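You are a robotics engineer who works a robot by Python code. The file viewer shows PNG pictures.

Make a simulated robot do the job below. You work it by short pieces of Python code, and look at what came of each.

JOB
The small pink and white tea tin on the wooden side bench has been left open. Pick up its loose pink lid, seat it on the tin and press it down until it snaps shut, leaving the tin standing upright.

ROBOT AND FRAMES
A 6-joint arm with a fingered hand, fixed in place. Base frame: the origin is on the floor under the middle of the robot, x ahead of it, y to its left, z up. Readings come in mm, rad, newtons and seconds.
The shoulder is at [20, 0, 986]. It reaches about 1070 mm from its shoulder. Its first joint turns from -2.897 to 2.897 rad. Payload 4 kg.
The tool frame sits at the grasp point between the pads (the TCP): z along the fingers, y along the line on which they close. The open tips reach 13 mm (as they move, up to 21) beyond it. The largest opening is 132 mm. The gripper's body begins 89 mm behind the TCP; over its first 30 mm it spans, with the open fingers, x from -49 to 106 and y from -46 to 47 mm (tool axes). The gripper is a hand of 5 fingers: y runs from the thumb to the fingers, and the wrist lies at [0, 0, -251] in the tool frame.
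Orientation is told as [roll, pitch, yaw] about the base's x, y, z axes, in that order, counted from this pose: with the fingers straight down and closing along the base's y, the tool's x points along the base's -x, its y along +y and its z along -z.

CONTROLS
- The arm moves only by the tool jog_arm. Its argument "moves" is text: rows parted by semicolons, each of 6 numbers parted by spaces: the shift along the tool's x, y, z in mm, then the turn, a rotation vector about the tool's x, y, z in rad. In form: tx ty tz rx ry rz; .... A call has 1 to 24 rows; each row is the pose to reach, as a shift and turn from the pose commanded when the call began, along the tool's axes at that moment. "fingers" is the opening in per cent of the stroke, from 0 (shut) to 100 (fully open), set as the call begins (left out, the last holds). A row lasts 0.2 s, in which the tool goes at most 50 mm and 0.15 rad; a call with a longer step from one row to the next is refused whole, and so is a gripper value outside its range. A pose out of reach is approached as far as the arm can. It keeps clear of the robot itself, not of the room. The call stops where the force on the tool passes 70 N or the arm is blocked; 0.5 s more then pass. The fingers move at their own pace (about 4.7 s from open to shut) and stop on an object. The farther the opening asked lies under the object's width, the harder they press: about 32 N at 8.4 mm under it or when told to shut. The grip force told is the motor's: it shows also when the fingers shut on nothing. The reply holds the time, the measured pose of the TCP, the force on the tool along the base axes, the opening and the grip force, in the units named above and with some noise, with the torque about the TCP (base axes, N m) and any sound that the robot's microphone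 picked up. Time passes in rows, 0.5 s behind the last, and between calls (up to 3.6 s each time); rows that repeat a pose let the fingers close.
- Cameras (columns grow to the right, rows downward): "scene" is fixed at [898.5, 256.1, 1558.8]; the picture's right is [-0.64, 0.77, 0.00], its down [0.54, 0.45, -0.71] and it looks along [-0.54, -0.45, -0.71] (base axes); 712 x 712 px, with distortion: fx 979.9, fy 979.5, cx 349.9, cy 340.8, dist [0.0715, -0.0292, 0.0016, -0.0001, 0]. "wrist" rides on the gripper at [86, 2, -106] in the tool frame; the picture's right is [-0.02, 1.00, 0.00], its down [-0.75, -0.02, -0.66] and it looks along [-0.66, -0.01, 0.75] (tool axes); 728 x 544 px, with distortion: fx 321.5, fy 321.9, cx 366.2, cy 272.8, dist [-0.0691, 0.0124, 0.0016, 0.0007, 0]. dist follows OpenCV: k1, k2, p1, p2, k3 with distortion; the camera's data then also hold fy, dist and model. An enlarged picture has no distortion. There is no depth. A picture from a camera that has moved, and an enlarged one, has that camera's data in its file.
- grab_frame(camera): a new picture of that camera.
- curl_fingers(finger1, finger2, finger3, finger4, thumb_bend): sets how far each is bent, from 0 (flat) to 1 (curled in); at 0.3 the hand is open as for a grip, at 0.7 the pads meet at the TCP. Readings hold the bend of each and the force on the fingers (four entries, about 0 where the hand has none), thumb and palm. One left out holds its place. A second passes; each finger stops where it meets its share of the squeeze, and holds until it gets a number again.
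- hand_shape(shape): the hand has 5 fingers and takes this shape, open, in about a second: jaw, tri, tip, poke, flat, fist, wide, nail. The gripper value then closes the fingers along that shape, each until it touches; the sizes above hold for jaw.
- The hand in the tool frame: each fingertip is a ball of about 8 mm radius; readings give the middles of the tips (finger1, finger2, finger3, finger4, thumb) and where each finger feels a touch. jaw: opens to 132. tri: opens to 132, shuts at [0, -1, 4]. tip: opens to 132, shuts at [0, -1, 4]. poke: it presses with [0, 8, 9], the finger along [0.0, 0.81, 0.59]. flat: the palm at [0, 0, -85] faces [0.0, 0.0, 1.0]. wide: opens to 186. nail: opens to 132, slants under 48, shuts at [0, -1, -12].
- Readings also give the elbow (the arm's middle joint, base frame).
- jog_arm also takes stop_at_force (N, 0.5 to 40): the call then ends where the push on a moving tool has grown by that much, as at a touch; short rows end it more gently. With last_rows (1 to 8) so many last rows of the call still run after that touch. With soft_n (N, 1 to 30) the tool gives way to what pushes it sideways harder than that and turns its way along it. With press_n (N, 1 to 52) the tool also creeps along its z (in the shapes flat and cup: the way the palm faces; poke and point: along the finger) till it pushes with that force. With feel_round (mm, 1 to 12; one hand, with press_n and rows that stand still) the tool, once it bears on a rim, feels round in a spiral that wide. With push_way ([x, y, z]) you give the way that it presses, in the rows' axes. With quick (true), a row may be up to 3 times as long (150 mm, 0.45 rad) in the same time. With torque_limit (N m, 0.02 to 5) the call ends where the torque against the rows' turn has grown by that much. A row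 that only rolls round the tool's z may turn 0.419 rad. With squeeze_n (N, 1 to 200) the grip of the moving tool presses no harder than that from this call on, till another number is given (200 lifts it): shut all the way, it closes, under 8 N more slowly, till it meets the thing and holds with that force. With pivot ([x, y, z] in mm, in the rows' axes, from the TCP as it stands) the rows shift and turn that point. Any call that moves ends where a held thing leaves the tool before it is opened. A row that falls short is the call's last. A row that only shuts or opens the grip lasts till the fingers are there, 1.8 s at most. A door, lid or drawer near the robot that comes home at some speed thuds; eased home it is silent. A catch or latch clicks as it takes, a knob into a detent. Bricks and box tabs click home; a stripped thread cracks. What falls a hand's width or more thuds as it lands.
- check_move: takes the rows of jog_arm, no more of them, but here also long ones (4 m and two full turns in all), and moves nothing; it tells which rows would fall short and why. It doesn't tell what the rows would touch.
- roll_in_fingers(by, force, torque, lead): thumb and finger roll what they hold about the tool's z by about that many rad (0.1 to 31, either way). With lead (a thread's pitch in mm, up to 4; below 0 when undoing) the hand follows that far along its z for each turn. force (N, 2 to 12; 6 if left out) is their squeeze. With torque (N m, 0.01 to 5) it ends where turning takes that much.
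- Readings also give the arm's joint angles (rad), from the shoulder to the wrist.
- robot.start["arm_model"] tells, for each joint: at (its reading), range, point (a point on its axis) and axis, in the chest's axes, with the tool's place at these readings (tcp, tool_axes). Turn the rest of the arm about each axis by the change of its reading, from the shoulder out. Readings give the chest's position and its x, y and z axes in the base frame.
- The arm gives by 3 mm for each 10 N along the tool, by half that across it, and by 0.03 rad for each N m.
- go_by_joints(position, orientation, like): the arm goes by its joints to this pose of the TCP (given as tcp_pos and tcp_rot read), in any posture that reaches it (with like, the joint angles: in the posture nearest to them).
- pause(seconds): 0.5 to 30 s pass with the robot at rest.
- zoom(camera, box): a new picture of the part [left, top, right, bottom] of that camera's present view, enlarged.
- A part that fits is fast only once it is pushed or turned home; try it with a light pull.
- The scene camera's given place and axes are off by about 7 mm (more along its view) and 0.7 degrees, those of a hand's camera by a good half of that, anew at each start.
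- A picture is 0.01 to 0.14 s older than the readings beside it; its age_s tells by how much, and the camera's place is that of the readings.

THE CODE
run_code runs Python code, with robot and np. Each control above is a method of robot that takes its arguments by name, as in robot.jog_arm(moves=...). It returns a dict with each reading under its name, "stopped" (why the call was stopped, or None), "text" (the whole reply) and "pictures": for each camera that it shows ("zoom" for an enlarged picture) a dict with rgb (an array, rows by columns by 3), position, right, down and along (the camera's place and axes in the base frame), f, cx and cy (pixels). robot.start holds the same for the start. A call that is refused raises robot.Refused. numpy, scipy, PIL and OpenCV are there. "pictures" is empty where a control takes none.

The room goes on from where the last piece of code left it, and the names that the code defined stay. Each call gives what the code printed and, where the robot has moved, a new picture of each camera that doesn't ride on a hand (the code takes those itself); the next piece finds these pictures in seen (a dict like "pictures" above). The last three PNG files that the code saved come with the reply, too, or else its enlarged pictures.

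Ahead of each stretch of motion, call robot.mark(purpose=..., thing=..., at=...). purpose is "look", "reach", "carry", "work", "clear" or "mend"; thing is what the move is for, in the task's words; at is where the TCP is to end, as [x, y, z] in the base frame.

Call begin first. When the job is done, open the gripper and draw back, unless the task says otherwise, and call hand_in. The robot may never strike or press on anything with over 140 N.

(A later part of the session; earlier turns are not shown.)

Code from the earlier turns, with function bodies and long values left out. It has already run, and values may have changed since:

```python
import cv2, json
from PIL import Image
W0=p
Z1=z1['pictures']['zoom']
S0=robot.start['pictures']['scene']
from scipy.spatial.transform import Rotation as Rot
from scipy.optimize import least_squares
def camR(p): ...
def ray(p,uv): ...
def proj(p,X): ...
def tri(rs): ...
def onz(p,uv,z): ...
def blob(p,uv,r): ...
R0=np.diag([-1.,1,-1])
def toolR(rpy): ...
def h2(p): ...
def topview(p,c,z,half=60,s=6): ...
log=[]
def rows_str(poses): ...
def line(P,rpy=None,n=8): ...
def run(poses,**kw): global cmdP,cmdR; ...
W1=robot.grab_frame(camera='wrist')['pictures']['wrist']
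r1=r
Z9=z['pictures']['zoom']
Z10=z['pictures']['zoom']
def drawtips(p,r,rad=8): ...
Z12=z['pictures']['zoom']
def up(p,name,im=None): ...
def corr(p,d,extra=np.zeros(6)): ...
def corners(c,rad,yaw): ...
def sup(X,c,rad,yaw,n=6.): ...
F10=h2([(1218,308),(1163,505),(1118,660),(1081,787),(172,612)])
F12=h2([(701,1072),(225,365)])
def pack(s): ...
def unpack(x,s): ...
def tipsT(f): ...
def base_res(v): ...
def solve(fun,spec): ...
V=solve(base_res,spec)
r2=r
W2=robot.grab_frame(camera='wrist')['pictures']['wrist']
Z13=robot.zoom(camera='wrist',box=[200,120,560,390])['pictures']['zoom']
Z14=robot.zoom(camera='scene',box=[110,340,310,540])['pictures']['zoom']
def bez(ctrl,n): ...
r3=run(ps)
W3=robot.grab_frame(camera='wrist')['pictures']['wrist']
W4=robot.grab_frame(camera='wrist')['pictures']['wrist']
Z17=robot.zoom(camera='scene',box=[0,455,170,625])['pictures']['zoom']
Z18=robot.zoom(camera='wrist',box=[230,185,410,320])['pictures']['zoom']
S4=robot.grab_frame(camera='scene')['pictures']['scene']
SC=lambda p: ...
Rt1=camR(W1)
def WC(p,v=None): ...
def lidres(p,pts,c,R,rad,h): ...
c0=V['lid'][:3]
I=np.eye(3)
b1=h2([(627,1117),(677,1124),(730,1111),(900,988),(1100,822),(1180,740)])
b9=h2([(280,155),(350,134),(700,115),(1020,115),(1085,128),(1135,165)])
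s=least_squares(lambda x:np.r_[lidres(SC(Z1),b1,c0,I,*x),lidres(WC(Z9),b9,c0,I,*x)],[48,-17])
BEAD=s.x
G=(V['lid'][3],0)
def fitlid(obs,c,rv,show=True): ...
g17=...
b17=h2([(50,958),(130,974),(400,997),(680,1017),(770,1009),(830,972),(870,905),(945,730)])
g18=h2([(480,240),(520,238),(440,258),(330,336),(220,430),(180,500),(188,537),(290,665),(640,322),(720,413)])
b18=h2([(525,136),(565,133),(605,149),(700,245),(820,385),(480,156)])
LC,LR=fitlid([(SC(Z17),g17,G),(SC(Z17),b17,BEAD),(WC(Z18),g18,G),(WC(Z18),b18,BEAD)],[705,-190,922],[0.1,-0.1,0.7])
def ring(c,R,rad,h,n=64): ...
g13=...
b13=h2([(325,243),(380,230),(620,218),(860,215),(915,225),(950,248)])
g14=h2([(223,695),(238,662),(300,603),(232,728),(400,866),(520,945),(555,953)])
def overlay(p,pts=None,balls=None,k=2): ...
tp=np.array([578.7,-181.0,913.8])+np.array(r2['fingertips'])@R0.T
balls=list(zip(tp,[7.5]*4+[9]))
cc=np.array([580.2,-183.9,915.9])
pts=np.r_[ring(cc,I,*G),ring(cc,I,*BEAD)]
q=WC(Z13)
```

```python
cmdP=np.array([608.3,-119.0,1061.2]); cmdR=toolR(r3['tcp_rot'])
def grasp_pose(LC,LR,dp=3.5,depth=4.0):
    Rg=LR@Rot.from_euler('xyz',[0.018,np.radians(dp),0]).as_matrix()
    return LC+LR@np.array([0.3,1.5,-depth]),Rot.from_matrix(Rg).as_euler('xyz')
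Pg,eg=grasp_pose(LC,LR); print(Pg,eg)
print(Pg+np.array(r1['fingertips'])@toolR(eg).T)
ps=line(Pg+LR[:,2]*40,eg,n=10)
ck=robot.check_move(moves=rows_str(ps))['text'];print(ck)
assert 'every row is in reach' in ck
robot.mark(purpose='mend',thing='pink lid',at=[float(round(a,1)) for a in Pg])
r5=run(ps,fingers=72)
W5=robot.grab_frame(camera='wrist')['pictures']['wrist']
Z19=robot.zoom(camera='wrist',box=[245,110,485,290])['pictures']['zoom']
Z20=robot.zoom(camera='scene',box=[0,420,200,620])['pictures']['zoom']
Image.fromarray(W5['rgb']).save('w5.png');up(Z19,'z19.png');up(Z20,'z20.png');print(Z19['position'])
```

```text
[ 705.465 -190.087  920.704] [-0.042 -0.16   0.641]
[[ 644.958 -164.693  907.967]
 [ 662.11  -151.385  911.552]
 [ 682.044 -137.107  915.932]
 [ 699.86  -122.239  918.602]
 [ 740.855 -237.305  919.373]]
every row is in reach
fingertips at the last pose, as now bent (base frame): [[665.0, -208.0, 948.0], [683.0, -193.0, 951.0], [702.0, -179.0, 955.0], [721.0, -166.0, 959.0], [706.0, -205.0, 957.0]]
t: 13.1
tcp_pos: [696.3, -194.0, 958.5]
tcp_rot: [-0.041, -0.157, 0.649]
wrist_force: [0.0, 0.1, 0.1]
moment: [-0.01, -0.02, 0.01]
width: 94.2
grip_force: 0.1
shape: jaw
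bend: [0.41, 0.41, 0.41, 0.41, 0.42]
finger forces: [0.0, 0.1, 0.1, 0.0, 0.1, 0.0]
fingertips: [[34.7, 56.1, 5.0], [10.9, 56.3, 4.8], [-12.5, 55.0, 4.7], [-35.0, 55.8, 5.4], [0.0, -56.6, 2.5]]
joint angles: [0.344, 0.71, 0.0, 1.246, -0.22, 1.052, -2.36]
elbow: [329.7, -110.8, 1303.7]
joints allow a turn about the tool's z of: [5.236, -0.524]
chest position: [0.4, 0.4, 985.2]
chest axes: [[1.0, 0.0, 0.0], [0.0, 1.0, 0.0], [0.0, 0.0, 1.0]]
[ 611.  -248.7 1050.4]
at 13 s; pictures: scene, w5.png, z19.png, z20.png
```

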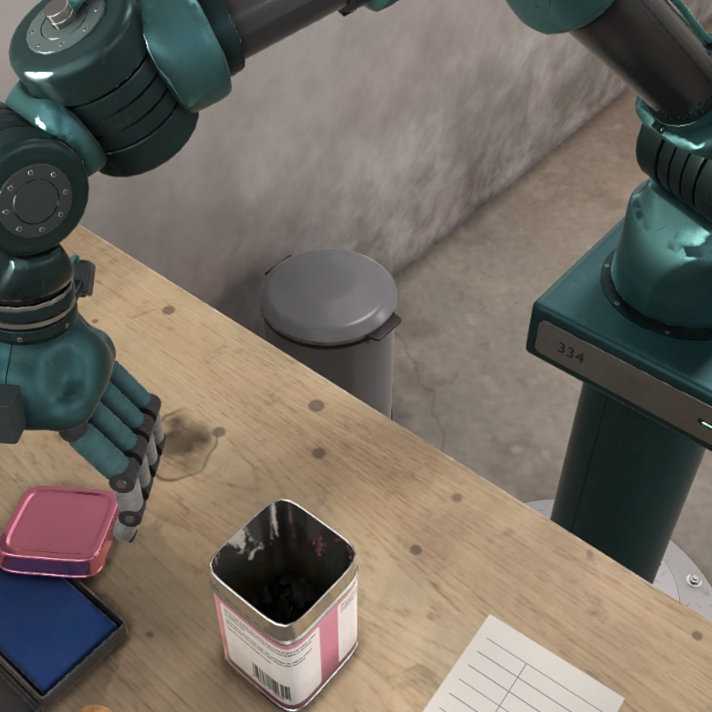

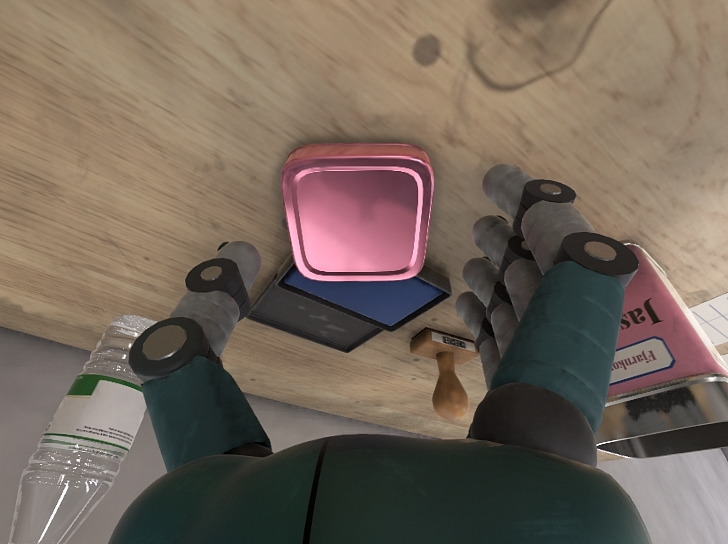

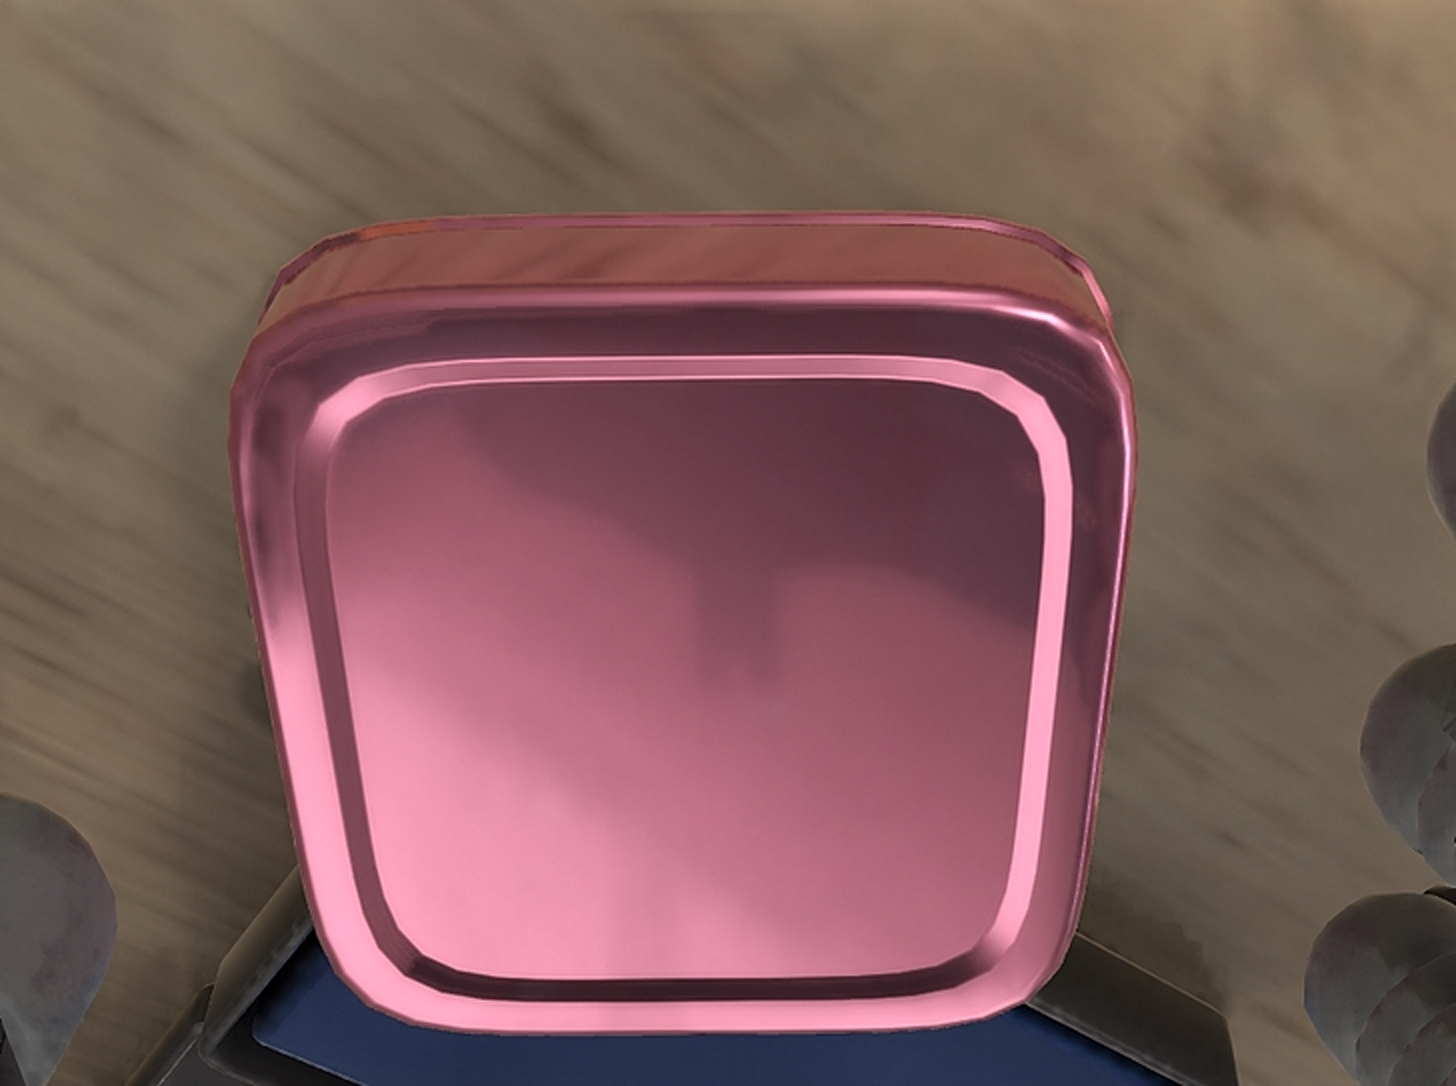

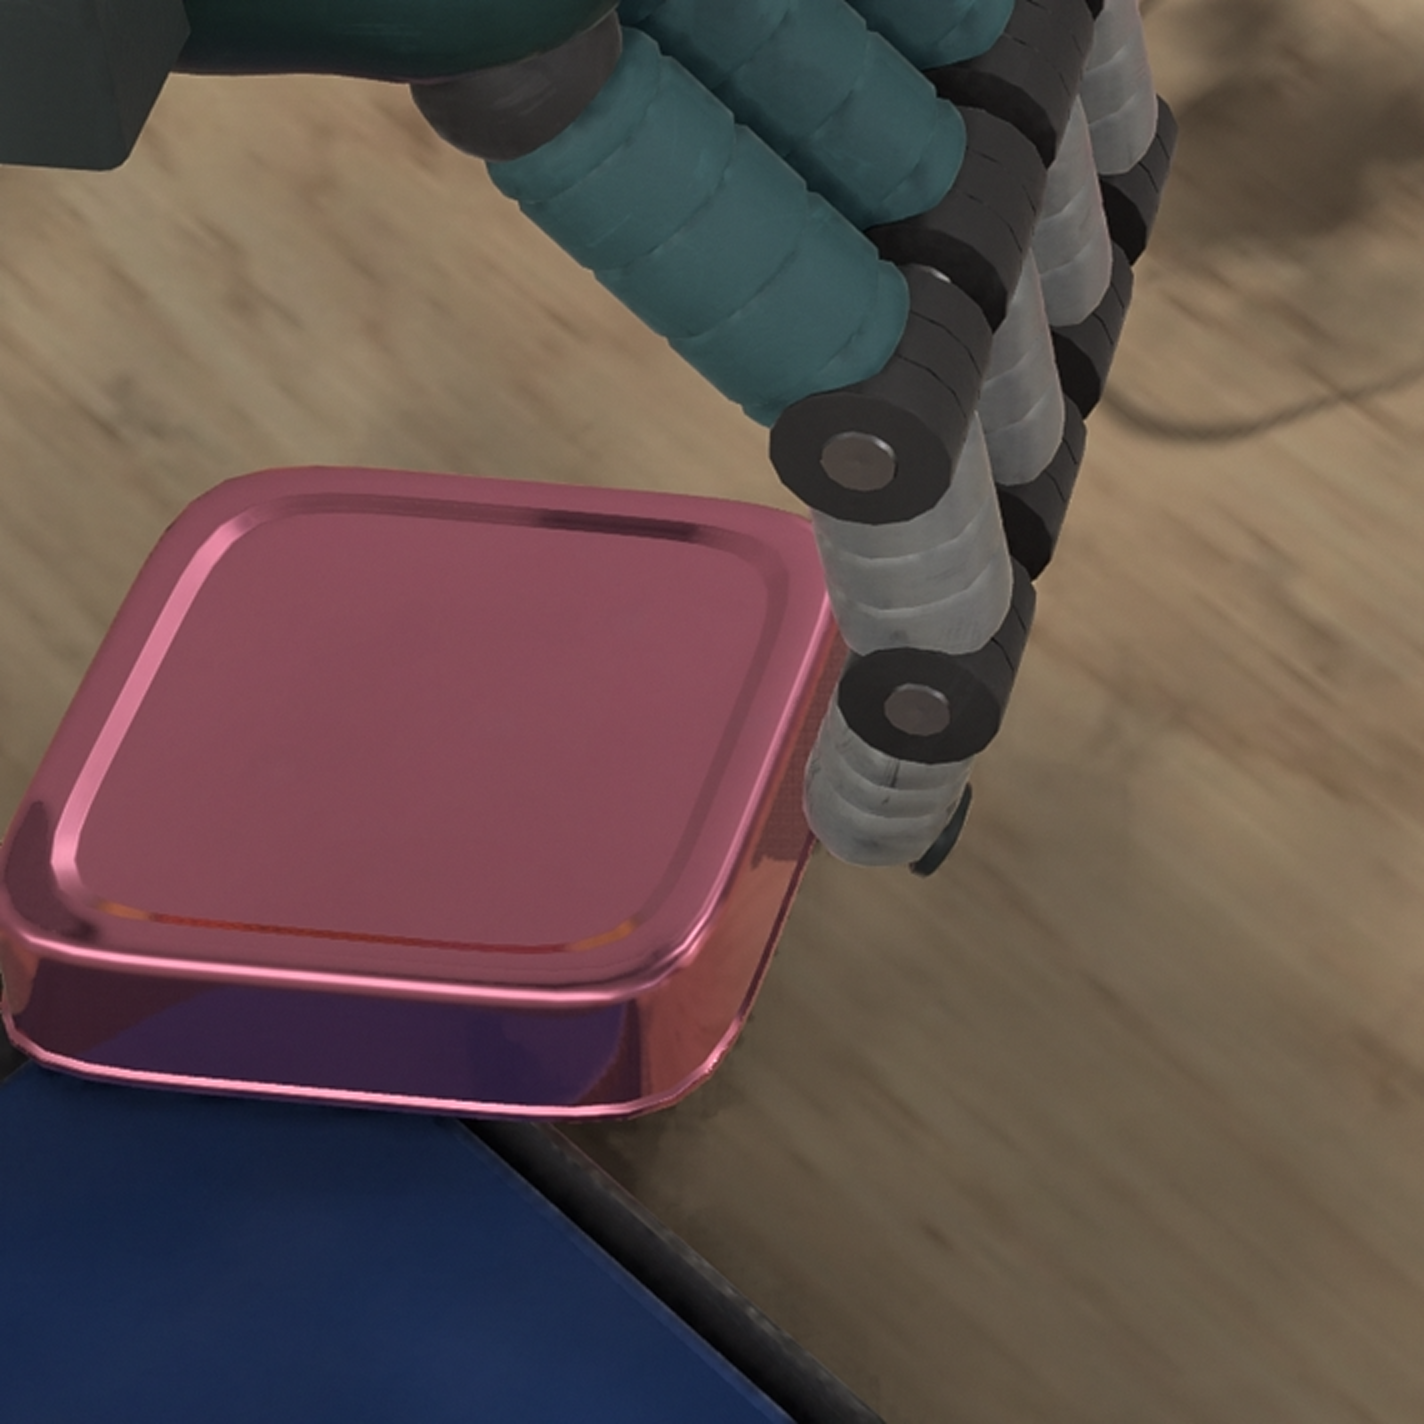

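```python
am=robot.start['arm_model']
def fk(q):
    P=np.array(am['tcp'],float);R=np.array(am['tool_axes']).T
    for i in range(6,-1,-1):
        ax=np.array(am['axis'][i]); 
        if not ax.any(): continue
        M=Rot.from_rotvec(ax/np.linalg.norm(ax)*(q[i]-am['at'][i])).as_matrix();pt=np.array(am['point'][i])
        P=pt+M@(P-pt);R=M@R
    return P+[0.4,0.4,985.2],R
for r_,p in [(robot.start,W0),(r1,W1),(log[1],None),(r2,W2),(r3,W3),(r5,W5)]:
    P,R=fk(r_['joint angles']); print(P,r_['tcp_pos'],None if p is None else p['position']-R@[86.4,2,-106.2],Rot.from_matrix(R@R0.T).as_euler('xyz'),r_['tcp_rot'])
g19=h2([(317,408),(357,380),(425,363),(690,355),(940,356),(1003,370),(1044,397),(1066,434),(1073,490),(1055,720),(1025,917),(985,975),(895,996),(700,1002),(510,999),(405,977),(363,920),(327,720),(295,495)])
b19=h2([(325,243),(395,226),(680,218),(960,219),(1035,235),(1083,266)])
print('wrist only');fitlid([(WC(Z19),g19,G)],LC,Rot.from_matrix(LR).as_rotvec())
print('groove only');LC2,LR2=fitlid([(SC(Z17),g17,G),(WC(Z19),g19,G),(WC(Z18),g18,G)],LC,Rot.from_matrix(LR).as_rotvec())
s=least_squares(lambda x:np.r_[lidres(SC(Z17),b17,LC2,LR2,*x),lidres(WC(Z19),b19,LC2,LR2,*x),lidres(WC(Z18),b18,LC2,LR2,*x)],[48,-17]);print(s.x,s.fun)
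print(ring(LC2,LR2,48.5,-18,8))
print('f4',onz(SC(Z20),h2((875,797)),958.8),np.array(r5['tcp_pos'])+toolR(r5['tcp_rot'])@[-35.25,55.8,5])
```

```text
[ 408.925 -197.442 1180.451] [409.0, -197.7, 1179.5] [ 408.571 -197.964 1180.076] [0. 0. 0.] [0.0, 0.001, -0.001]
[ 581.167 -177.354  961.485] [581.0, -178.0, 961.0] [ 580.173 -177.328  960.757] [-0.    -0.001  0.002] [0.0, 0.001, -0.001]
[ 579.456 -181.128  914.362] [578.6, -180.8, 912.5] None [-0.    -0.001  0.   ] [0.0, 0.001, -0.001]
[ 579.607 -180.437  914.672] [579.6, -180.3, 914.3] [ 577.928 -181.053  915.118] [ 0.002 -0.     0.001] [0.002, 0.001, -0.001]
[ 608.03  -119.631 1061.2  ] [608.6, -119.7, 1061.1] [ 607.904 -118.281 1061.332] [-0.003  0.001 -0.002] [-0.002, 0.001, -0.003]
[ 696.723 -193.481  959.718] [696.3, -194.0, 958.5] [ 696.355 -192.419  959.327] [-0.043 -0.158  0.647] [-0.041, -0.157, 0.649]
wrist only
c [ 705.874 -191.357  926.385] rpy deg [ -2.785 -11.855  36.252] n [-0.194 -0.082  0.978] sd [0.203 0.146 0.306 0.006 0.006 0.005] res [-0.063 -0.15  -0.046  0.067  0.127  0.009 -0.066 -0.013 -0.08   0.125 -0.036  0.12  -0.092  0.16  -0.255  0.06   0.168 -0.05   0.008]
groove only
c [ 705.683 -191.152  925.713] rpy deg [ -3.619 -12.793  36.647] n [-0.215 -0.081  0.973] sd [0.046 0.05  0.059 0.002 0.002 0.003] res [-0.322 -0.304 -0.123  0.1    0.407  0.194 -0.104 -0.331  0.032 -0.04  -0.201  0.266  0.533  0.366  0.098  0.431  0.002 -0.02  -0.298 -0.374 -0.528
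 -0.629 -0.644 -0.487 -0.2   -0.102  0.011 -0.173  0.39   0.41   0.395 -0.282  0.201  0.522  0.313  0.287  0.655  0.34   0.946  1.514  1.021  0.026
 -0.204  0.412  1.072  1.283]
[ 48.971 -16.752] [ 0.673  0.483 -0.211 -0.557 -0.174 -0.237 -0.573 -0.015 -0.119 -0.174 -0.4   -0.55  -0.575 -0.328  0.433  0.436  0.427  0.261  0.615  0.583]
[[ 739.671 -167.283  916.719]
 [ 716.34  -141.981  913.678]
 [ 687.053 -158.545  905.825]
 [ 662.675 -181.904  898.49 ]
 [ 679.434 -212.096  899.671]
 [ 702.764 -237.398  902.712]
 [ 732.052 -220.834  910.565]
 [ 756.429 -197.474  917.9  ]]
f4 [ 693.41  -126.066  958.8  ] [ 691.372 -128.014  956.818]
at 13 s; pictures: none, as the robot has not moved
```

```python
BEAD=(48.8,-16.9)
LC=np.array([705.8,-191.3,925.8]);LR=Rot.from_euler('xyz',[-3.3,-12.5,36.5],degrees=True).as_matrix()
Pg,eg=grasp_pose(LC,LR,dp=3.0,depth=4.6);print(Pg,eg,(Pg+np.array(r5['fingertips'])@toolR(eg).T)[:,2])
cmdP=np.array([696.5,-193.3,959.3]);cmdR=toolR([-0.042,-0.158,0.646])
robot.mark(purpose='mend',thing='pink lid',at=[float(round(a,1)) for a in Pg])
r=run(line(Pg,eg,n=6),stop_at_force=3)
if not r['stopped']:
    r=run([(cmdP,cmdR)],fingers=48,squeeze_n=8)
r6=r
Z21=robot.zoom(camera='wrist',box=[200,120,560,390])['pictures']['zoom']
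Z22=robot.zoom(camera='scene',box=[0,420,200,620])['pictures']['zoom']
up(Z21,'z21.png');up(Z22,'z22.png');print(Z21['position'])
```

```text
[ 706.116 -189.533  921.297] [-0.039 -0.166  0.634] [908.481 912.601 916.614 919.608 921.011]
t: 15.7
tcp_pos: [706.5, -191.4, 922.4]
tcp_rot: [-0.04, -0.167, 0.636]
wrist_force: [-0.1, 0.1, 1.1]
moment: [0.01, 0.02, -0.04]
width: 94.2
grip_force: 0.1
shape: jaw
bend: [0.41, 0.41, 0.41, 0.41, 0.42]
finger forces: [0.7, 0.0, 0.1, 0.0, 0.0, 0.1]
fingertips: [[34.7, 56.1, 5.0], [10.9, 56.3, 4.8], [-12.5, 55.0, 4.7], [-35.0, 55.8, 5.4], [0.0, -56.6, 2.5]]
touch: [[39.4, 59.7, 13.9], -, -, -, -]
joint angles: [0.335, 0.754, 0.0, 1.267, -0.206, 0.983, -2.36]
elbow: [339.1, -111.7, 1292.6]
joints allow a turn about the tool's z of: [5.236, -0.524]
chest position: [0.4, 0.4, 985.2]
chest axes: [[1.0, 0.0, 0.0], [0.0, 1.0, 0.0], [0.0, 0.0, 1.0]]
stopped in row 6: the force on the tool changed by as much as was asked; the commanded pose now lies on the row's line, as far along as the tool got
[ 619.3 -245.8 1012.6]
at 16 s; pictures: scene, z21.png, z22.png
```

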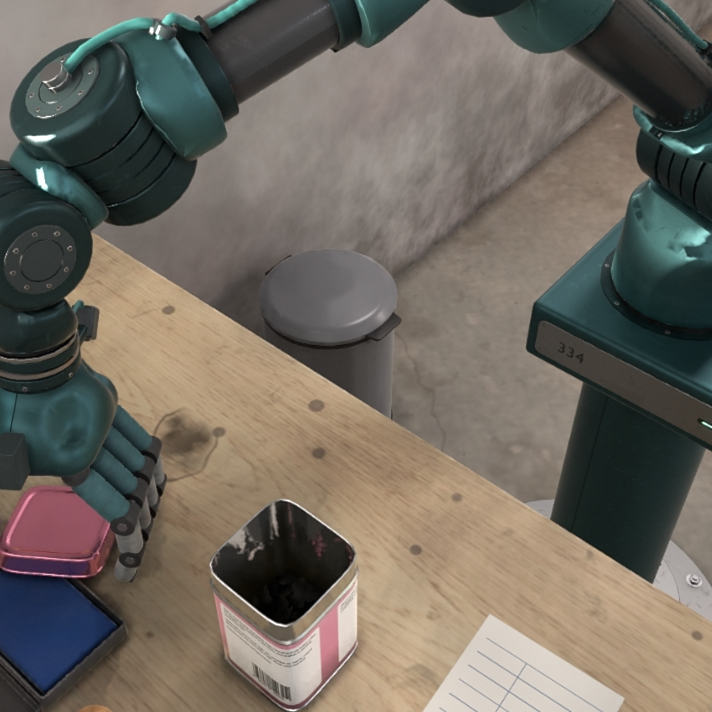

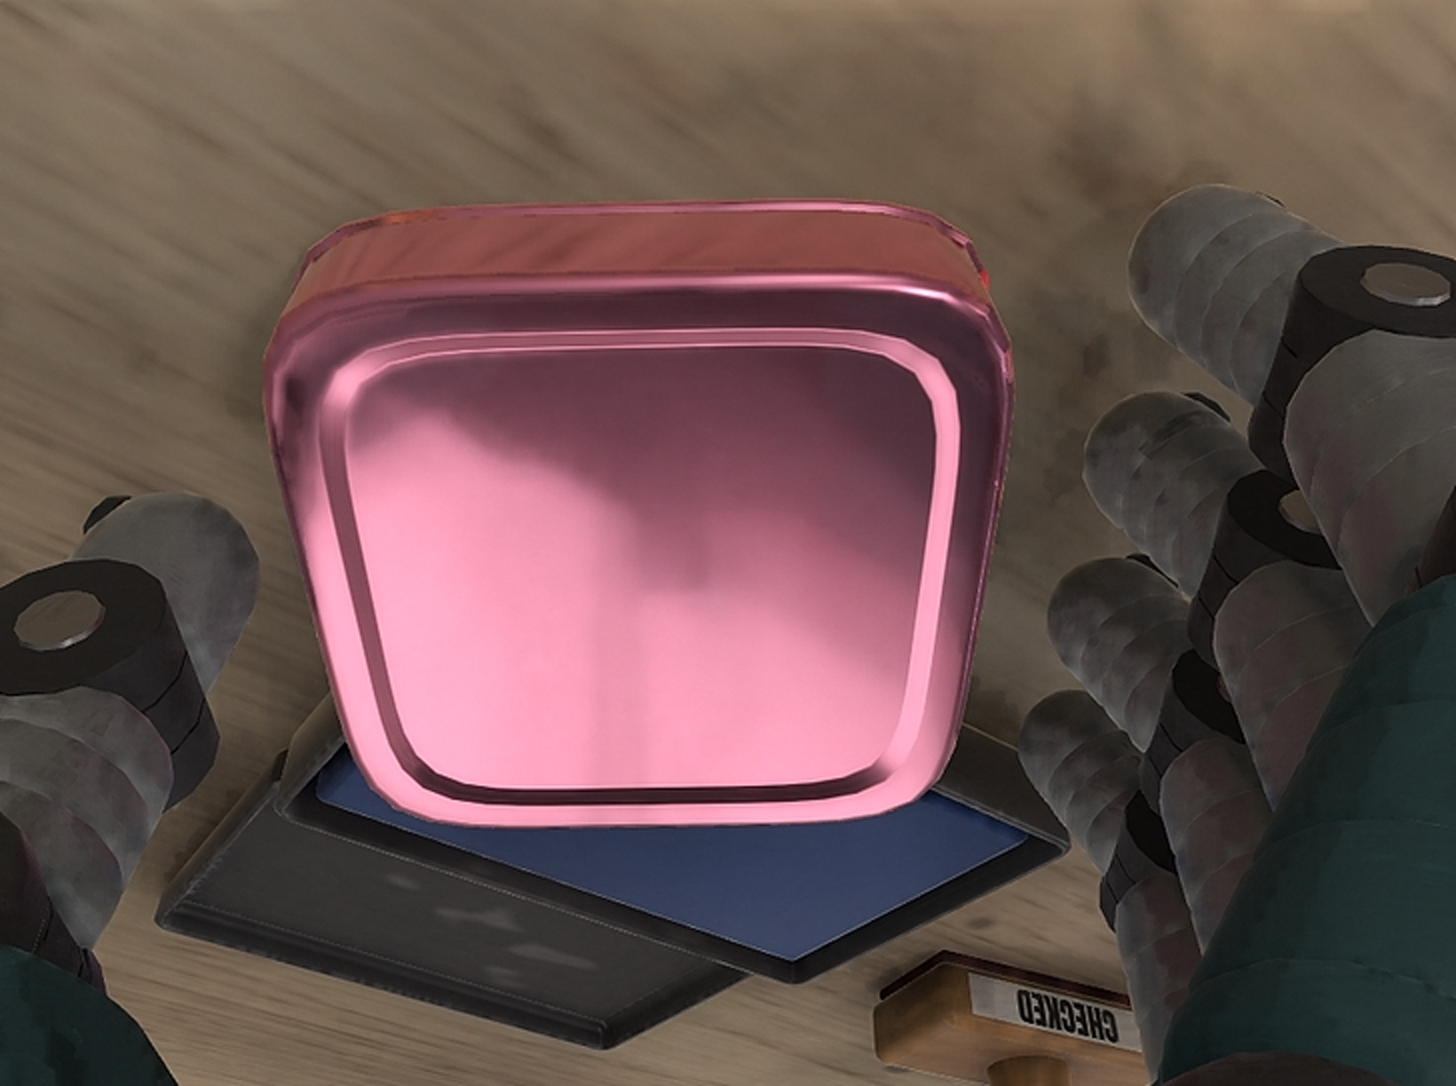

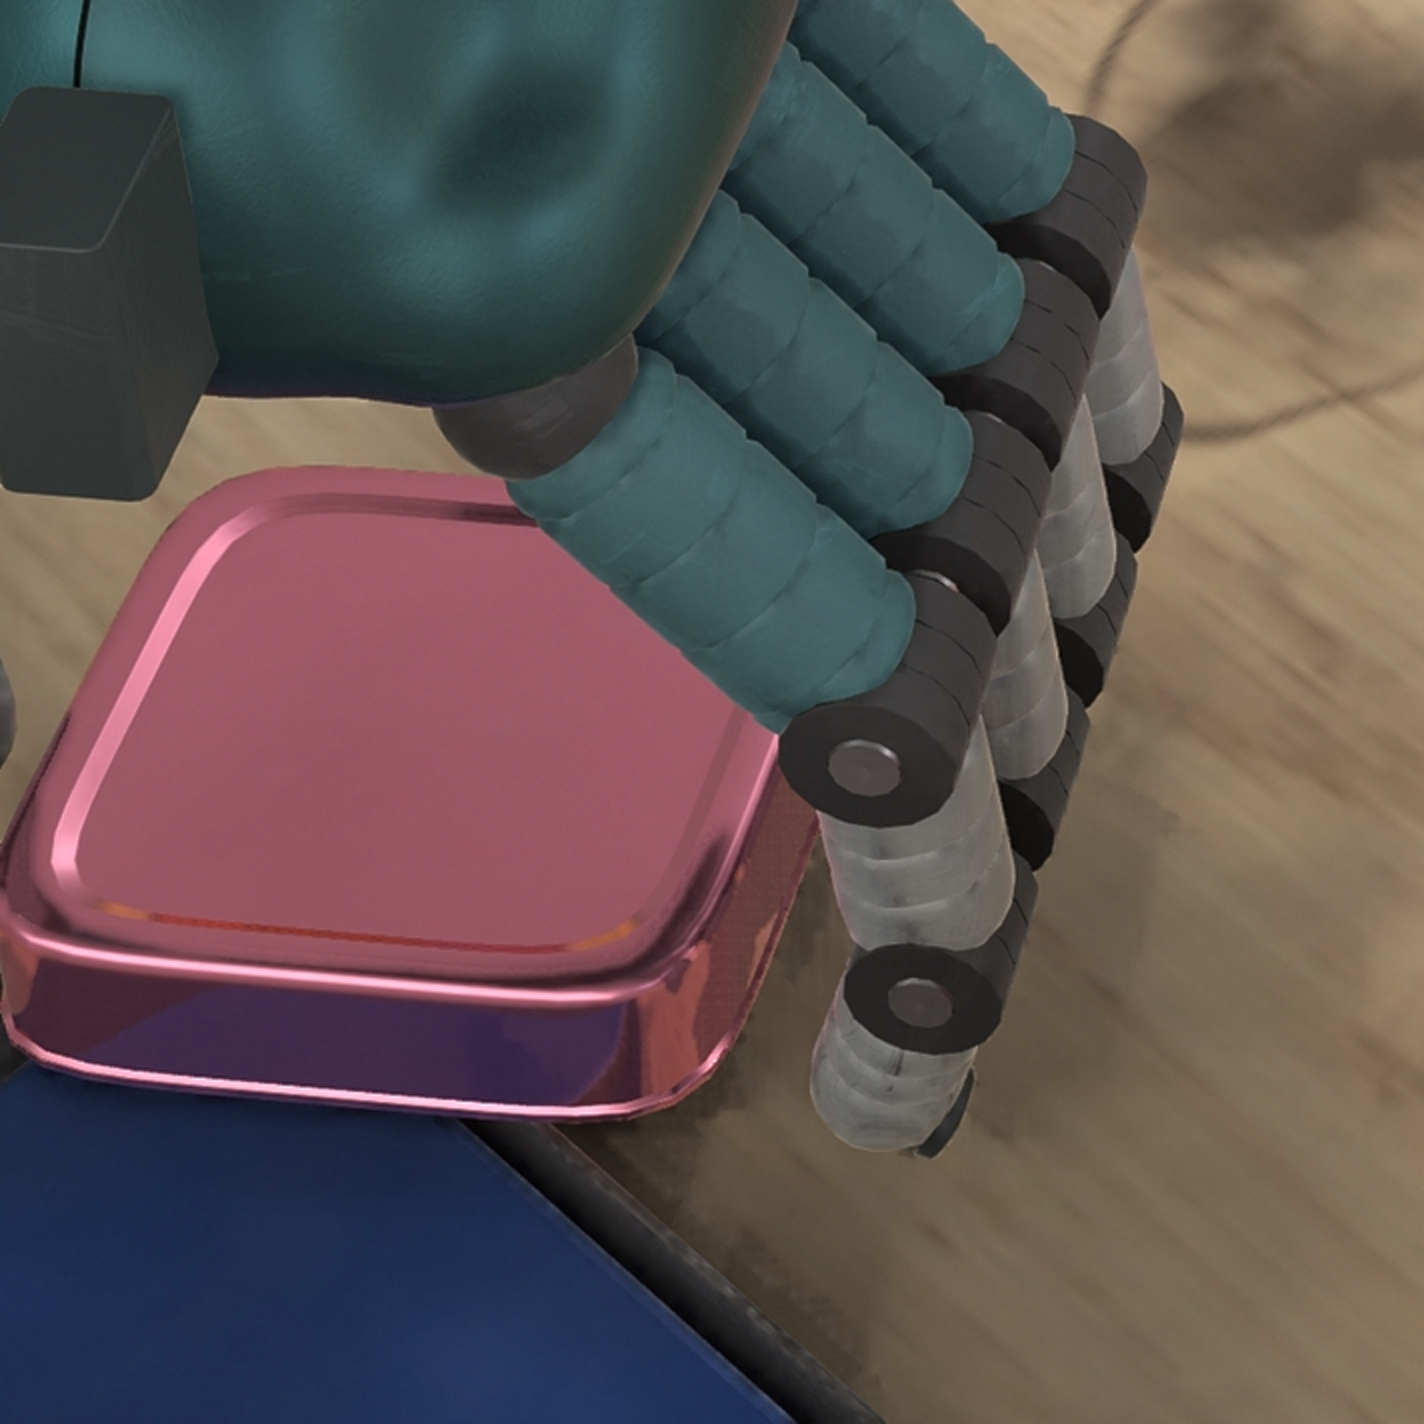

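```python
cmdP=np.array([706.3,-190.3,922.2])
robot.mark(purpose='mend',thing='pink lid',at=[706.2,-190.3,923.0])
r6=run(line(cmdP+[-0.1,0,0.8],eg+[0,0.012,0],n=1),fingers=48,squeeze_n=8)
Z21=robot.zoom(camera='wrist',box=[200,120,560,390])['pictures']['zoom']
Z22=robot.zoom(camera='scene',box=[0,420,200,620])['pictures']['zoom']
up(Z21,'z21.png');up(Z22,'z22.png');print(Z21['position'])
```

```text
t: 16.3
tcp_pos: [705.5, -190.5, 923.4]
tcp_rot: [-0.041, -0.156, 0.638]
wrist_force: [-0.7, -0.4, -0.5]
moment: [-0.01, -0.01, 0.0]
width: 83.0
grip_force: 0.0
shape: jaw
bend: [0.47, 0.47, 0.47, 0.48, 0.44]
finger forces: [0.0, 1.4, 1.8, 0.0, 2.9, 0.0]
fingertips: [[35.2, 46.9, 5.1], [12.1, 46.5, 5.3], [-12.4, 45.8, 5.3], [-35.3, 45.1, 4.3], [-0.3, -50.2, 2.7]]
touch: [-, [11.7, 40.7, 5.4], [-11.5, 39.7, 5.2], -, [0.0, -42.2, 2.6]]
joint angles: [0.33, 0.757, 0.0, 1.258, -0.195, 0.993, -2.363]
elbow: [342.0, -110.9, 1286.8]
joints allow a turn about the tool's z of: [5.236, -0.524]
chest position: [0.4, 0.4, 985.2]
chest axes: [[1.0, 0.0, 0.0], [0.0, 1.0, 0.0], [0.0, 0.0, 1.0]]
[ 620.1 -243.1 1014.8]
at 16 s; pictures: scene, z21.png, z22.png
```

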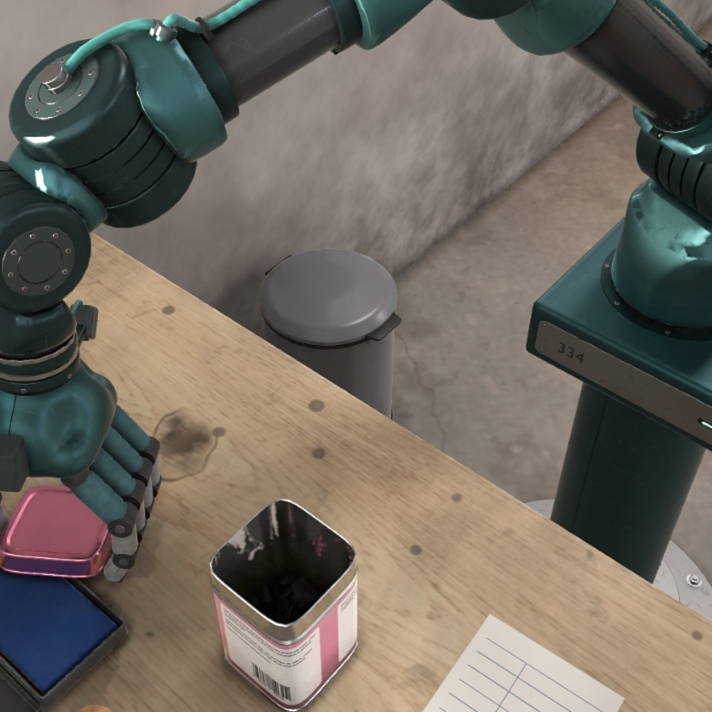

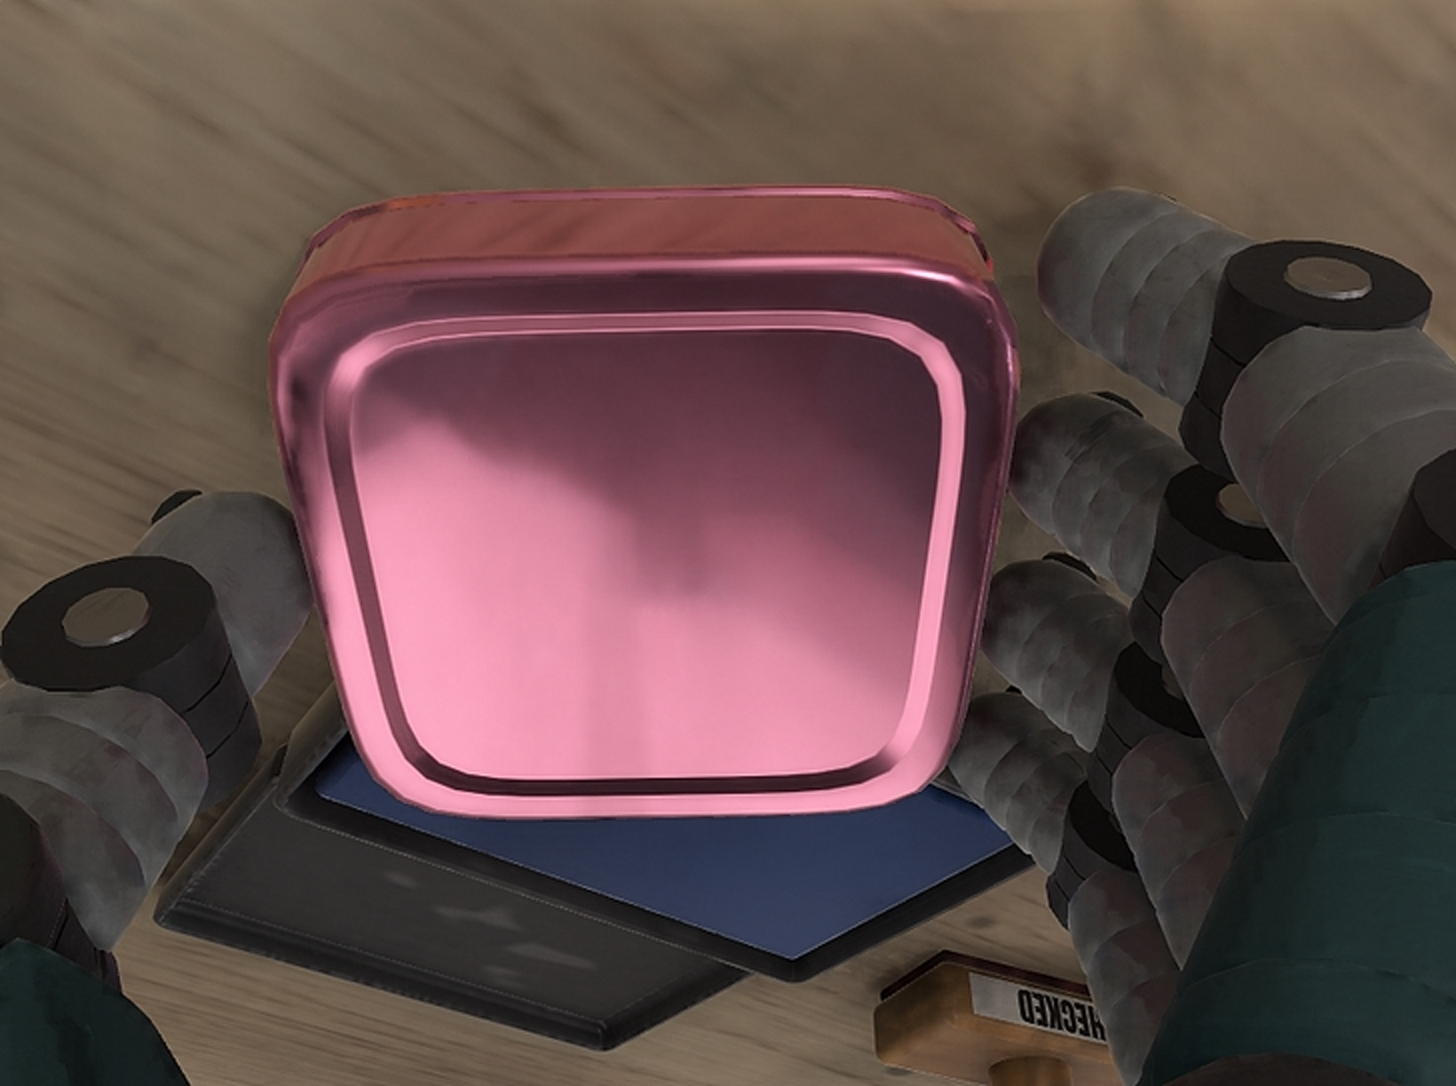

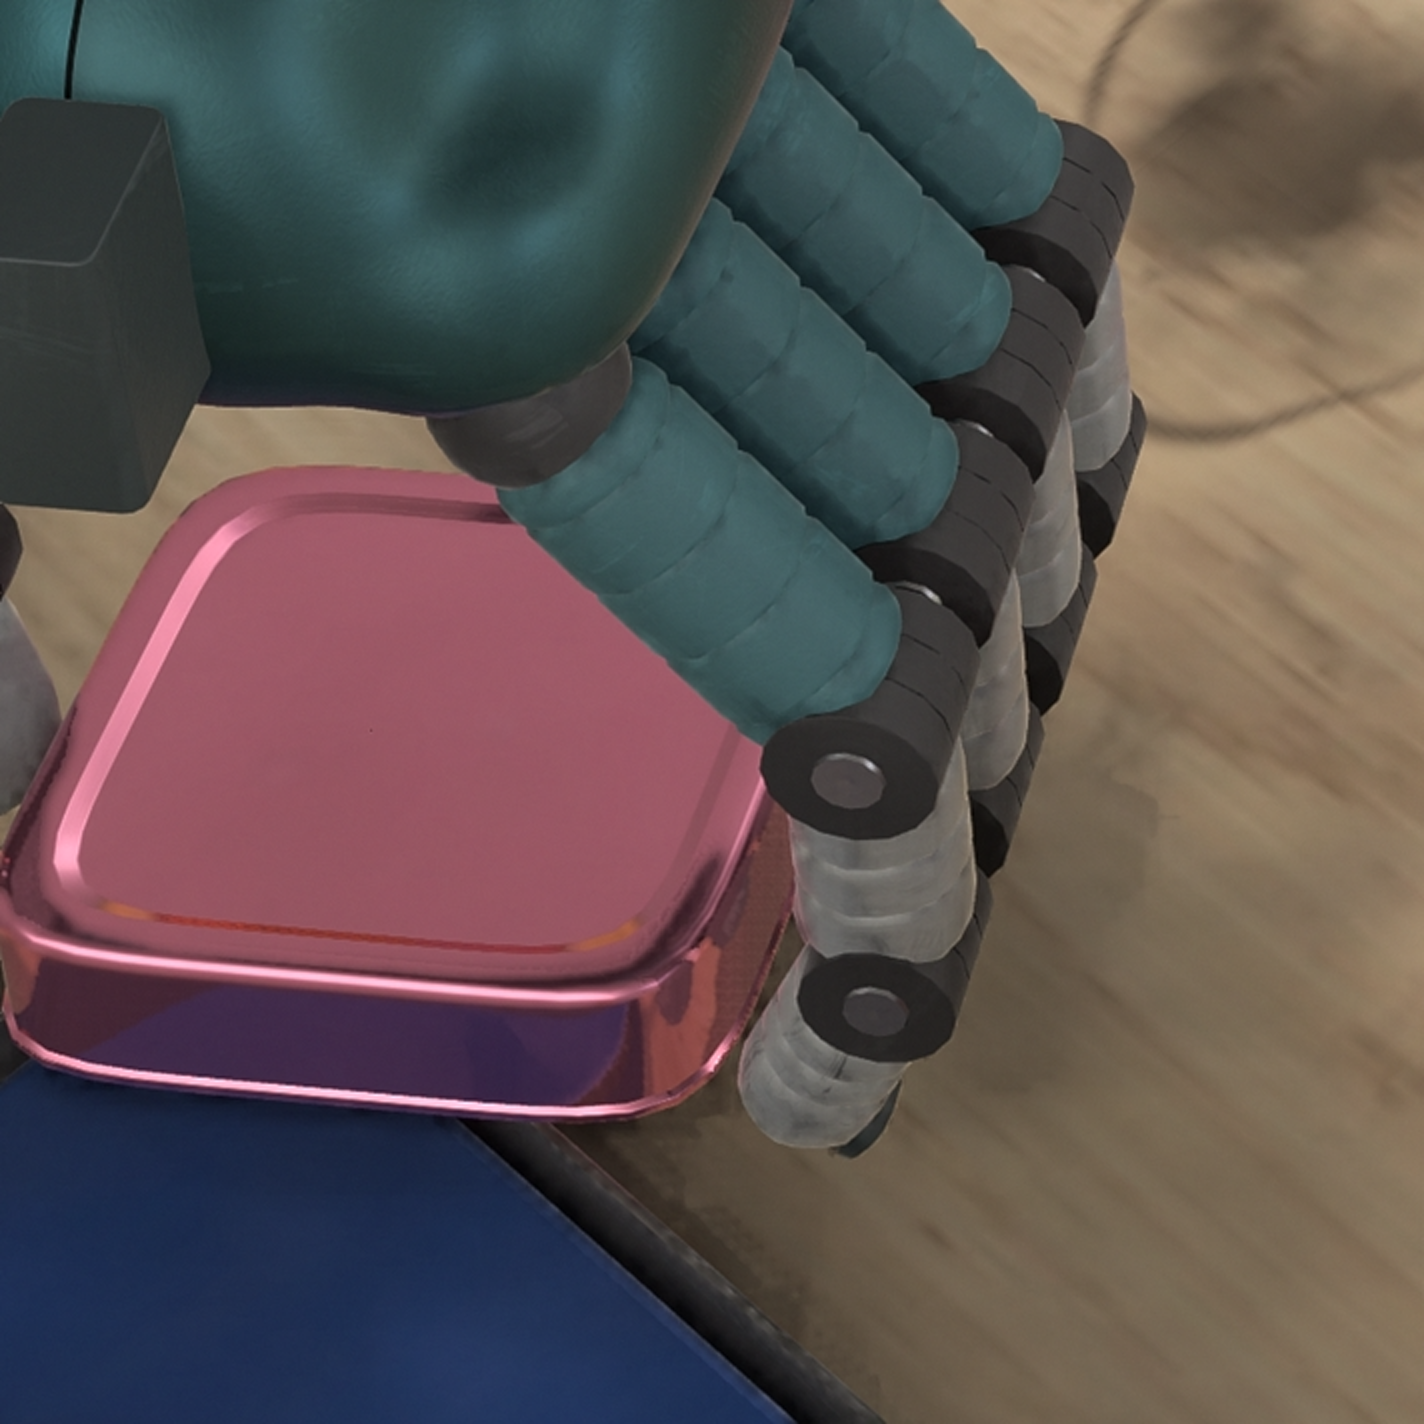

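```python
Pn=cmdP+LR[:,2]*16
robot.mark(purpose='mend',thing='pink lid',at=[float(round(a,1)) for a in Pn])
r7=run([(cmdP,cmdR)])
if r7['finger forces'][4]>4:
    r7=run(line(Pn,n=5))
Z23=robot.zoom(camera='wrist',box=[200,120,560,390])['pictures']['zoom']
Z24=robot.zoom(camera='scene',box=[0,420,200,620])['pictures']['zoom']
up(Z23,'z23.png');up(Z24,'z24.png');print(Z23['position'])
```

```text
t: 17.1
tcp_pos: [705.4, -190.5, 923.4]
tcp_rot: [-0.039, -0.156, 0.636]
wrist_force: [-0.1, 0.0, -1.2]
mean force: [-0.09, -0.16, 0.13]
moment: [-0.01, -0.03, -0.02]
width: 73.1
grip_force: 7.9
shape: jaw
bend: [0.5, 0.48, 0.48, 0.5, 0.47]
finger forces: [1.4, 2.2, 2.6, 1.7, 7.7, 0.0]
fingertips: [[35.0, 40.6, 5.7], [12.5, 44.7, 4.9], [-12.5, 43.8, 4.9], [-34.5, 40.0, 5.2], [-0.9, -51.2, 2.9]]
touch: [[33.7, 34.5, 4.8], [12.3, 38.4, 5.0], [-10.6, 38.0, 5.0], [-32.9, 34.3, 5.1], [0.2, -44.0, 1.7]]
joint angles: [0.33, 0.757, 0.0, 1.258, -0.195, 0.993, -2.363]
elbow: [342.0, -110.9, 1286.8]
joints allow a turn about the tool's z of: [5.236, -0.524]
chest position: [0.4, 0.4, 985.2]
chest axes: [[1.0, 0.0, 0.0], [0.0, 1.0, 0.0], [0.0, 0.0, 1.0]]
t: 18.5
tcp_pos: [704.0, -190.2, 939.5]
tcp_rot: [-0.039, -0.156, 0.636]
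wrist_force: [0.8, 0.0, -1.7]
moment: [-0.02, 0.0, 0.0]
width: 72.7
grip_force: 7.8
shape: jaw
bend: [0.5, 0.48, 0.48, 0.51, 0.47]
finger forces: [1.9, 2.6, 2.8, 1.9, 9.1, 0.1]
fingertips: [[35.0, 40.6, 5.7], [11.3, 43.7, 5.1], [-12.5, 43.8, 4.9], [-34.5, 40.0, 5.2], [-0.9, -51.2, 2.9]]
touch: [[32.5, 35.7, 6.3], [11.8, 37.8, 5.5], [-11.0, 37.9, 4.6], [-33.4, 33.8, 5.0], [0.1, -43.5, 1.2]]
joint angles: [0.333, 0.738, 0.0, 1.25, -0.204, 1.021, -2.356]
elbow: [335.5, -109.8, 1294.4]
joints allow a turn about the tool's z of: [5.236, -0.524]
chest position: [0.4, 0.4, 985.2]
chest axes: [[1.0, 0.0, 0.0], [0.0, 1.0, 0.0], [0.0, 0.0, 1.0]]
[ 617.  -244.5 1029.3]
at 18 s; pictures: scene, z23.png, z24.png
```

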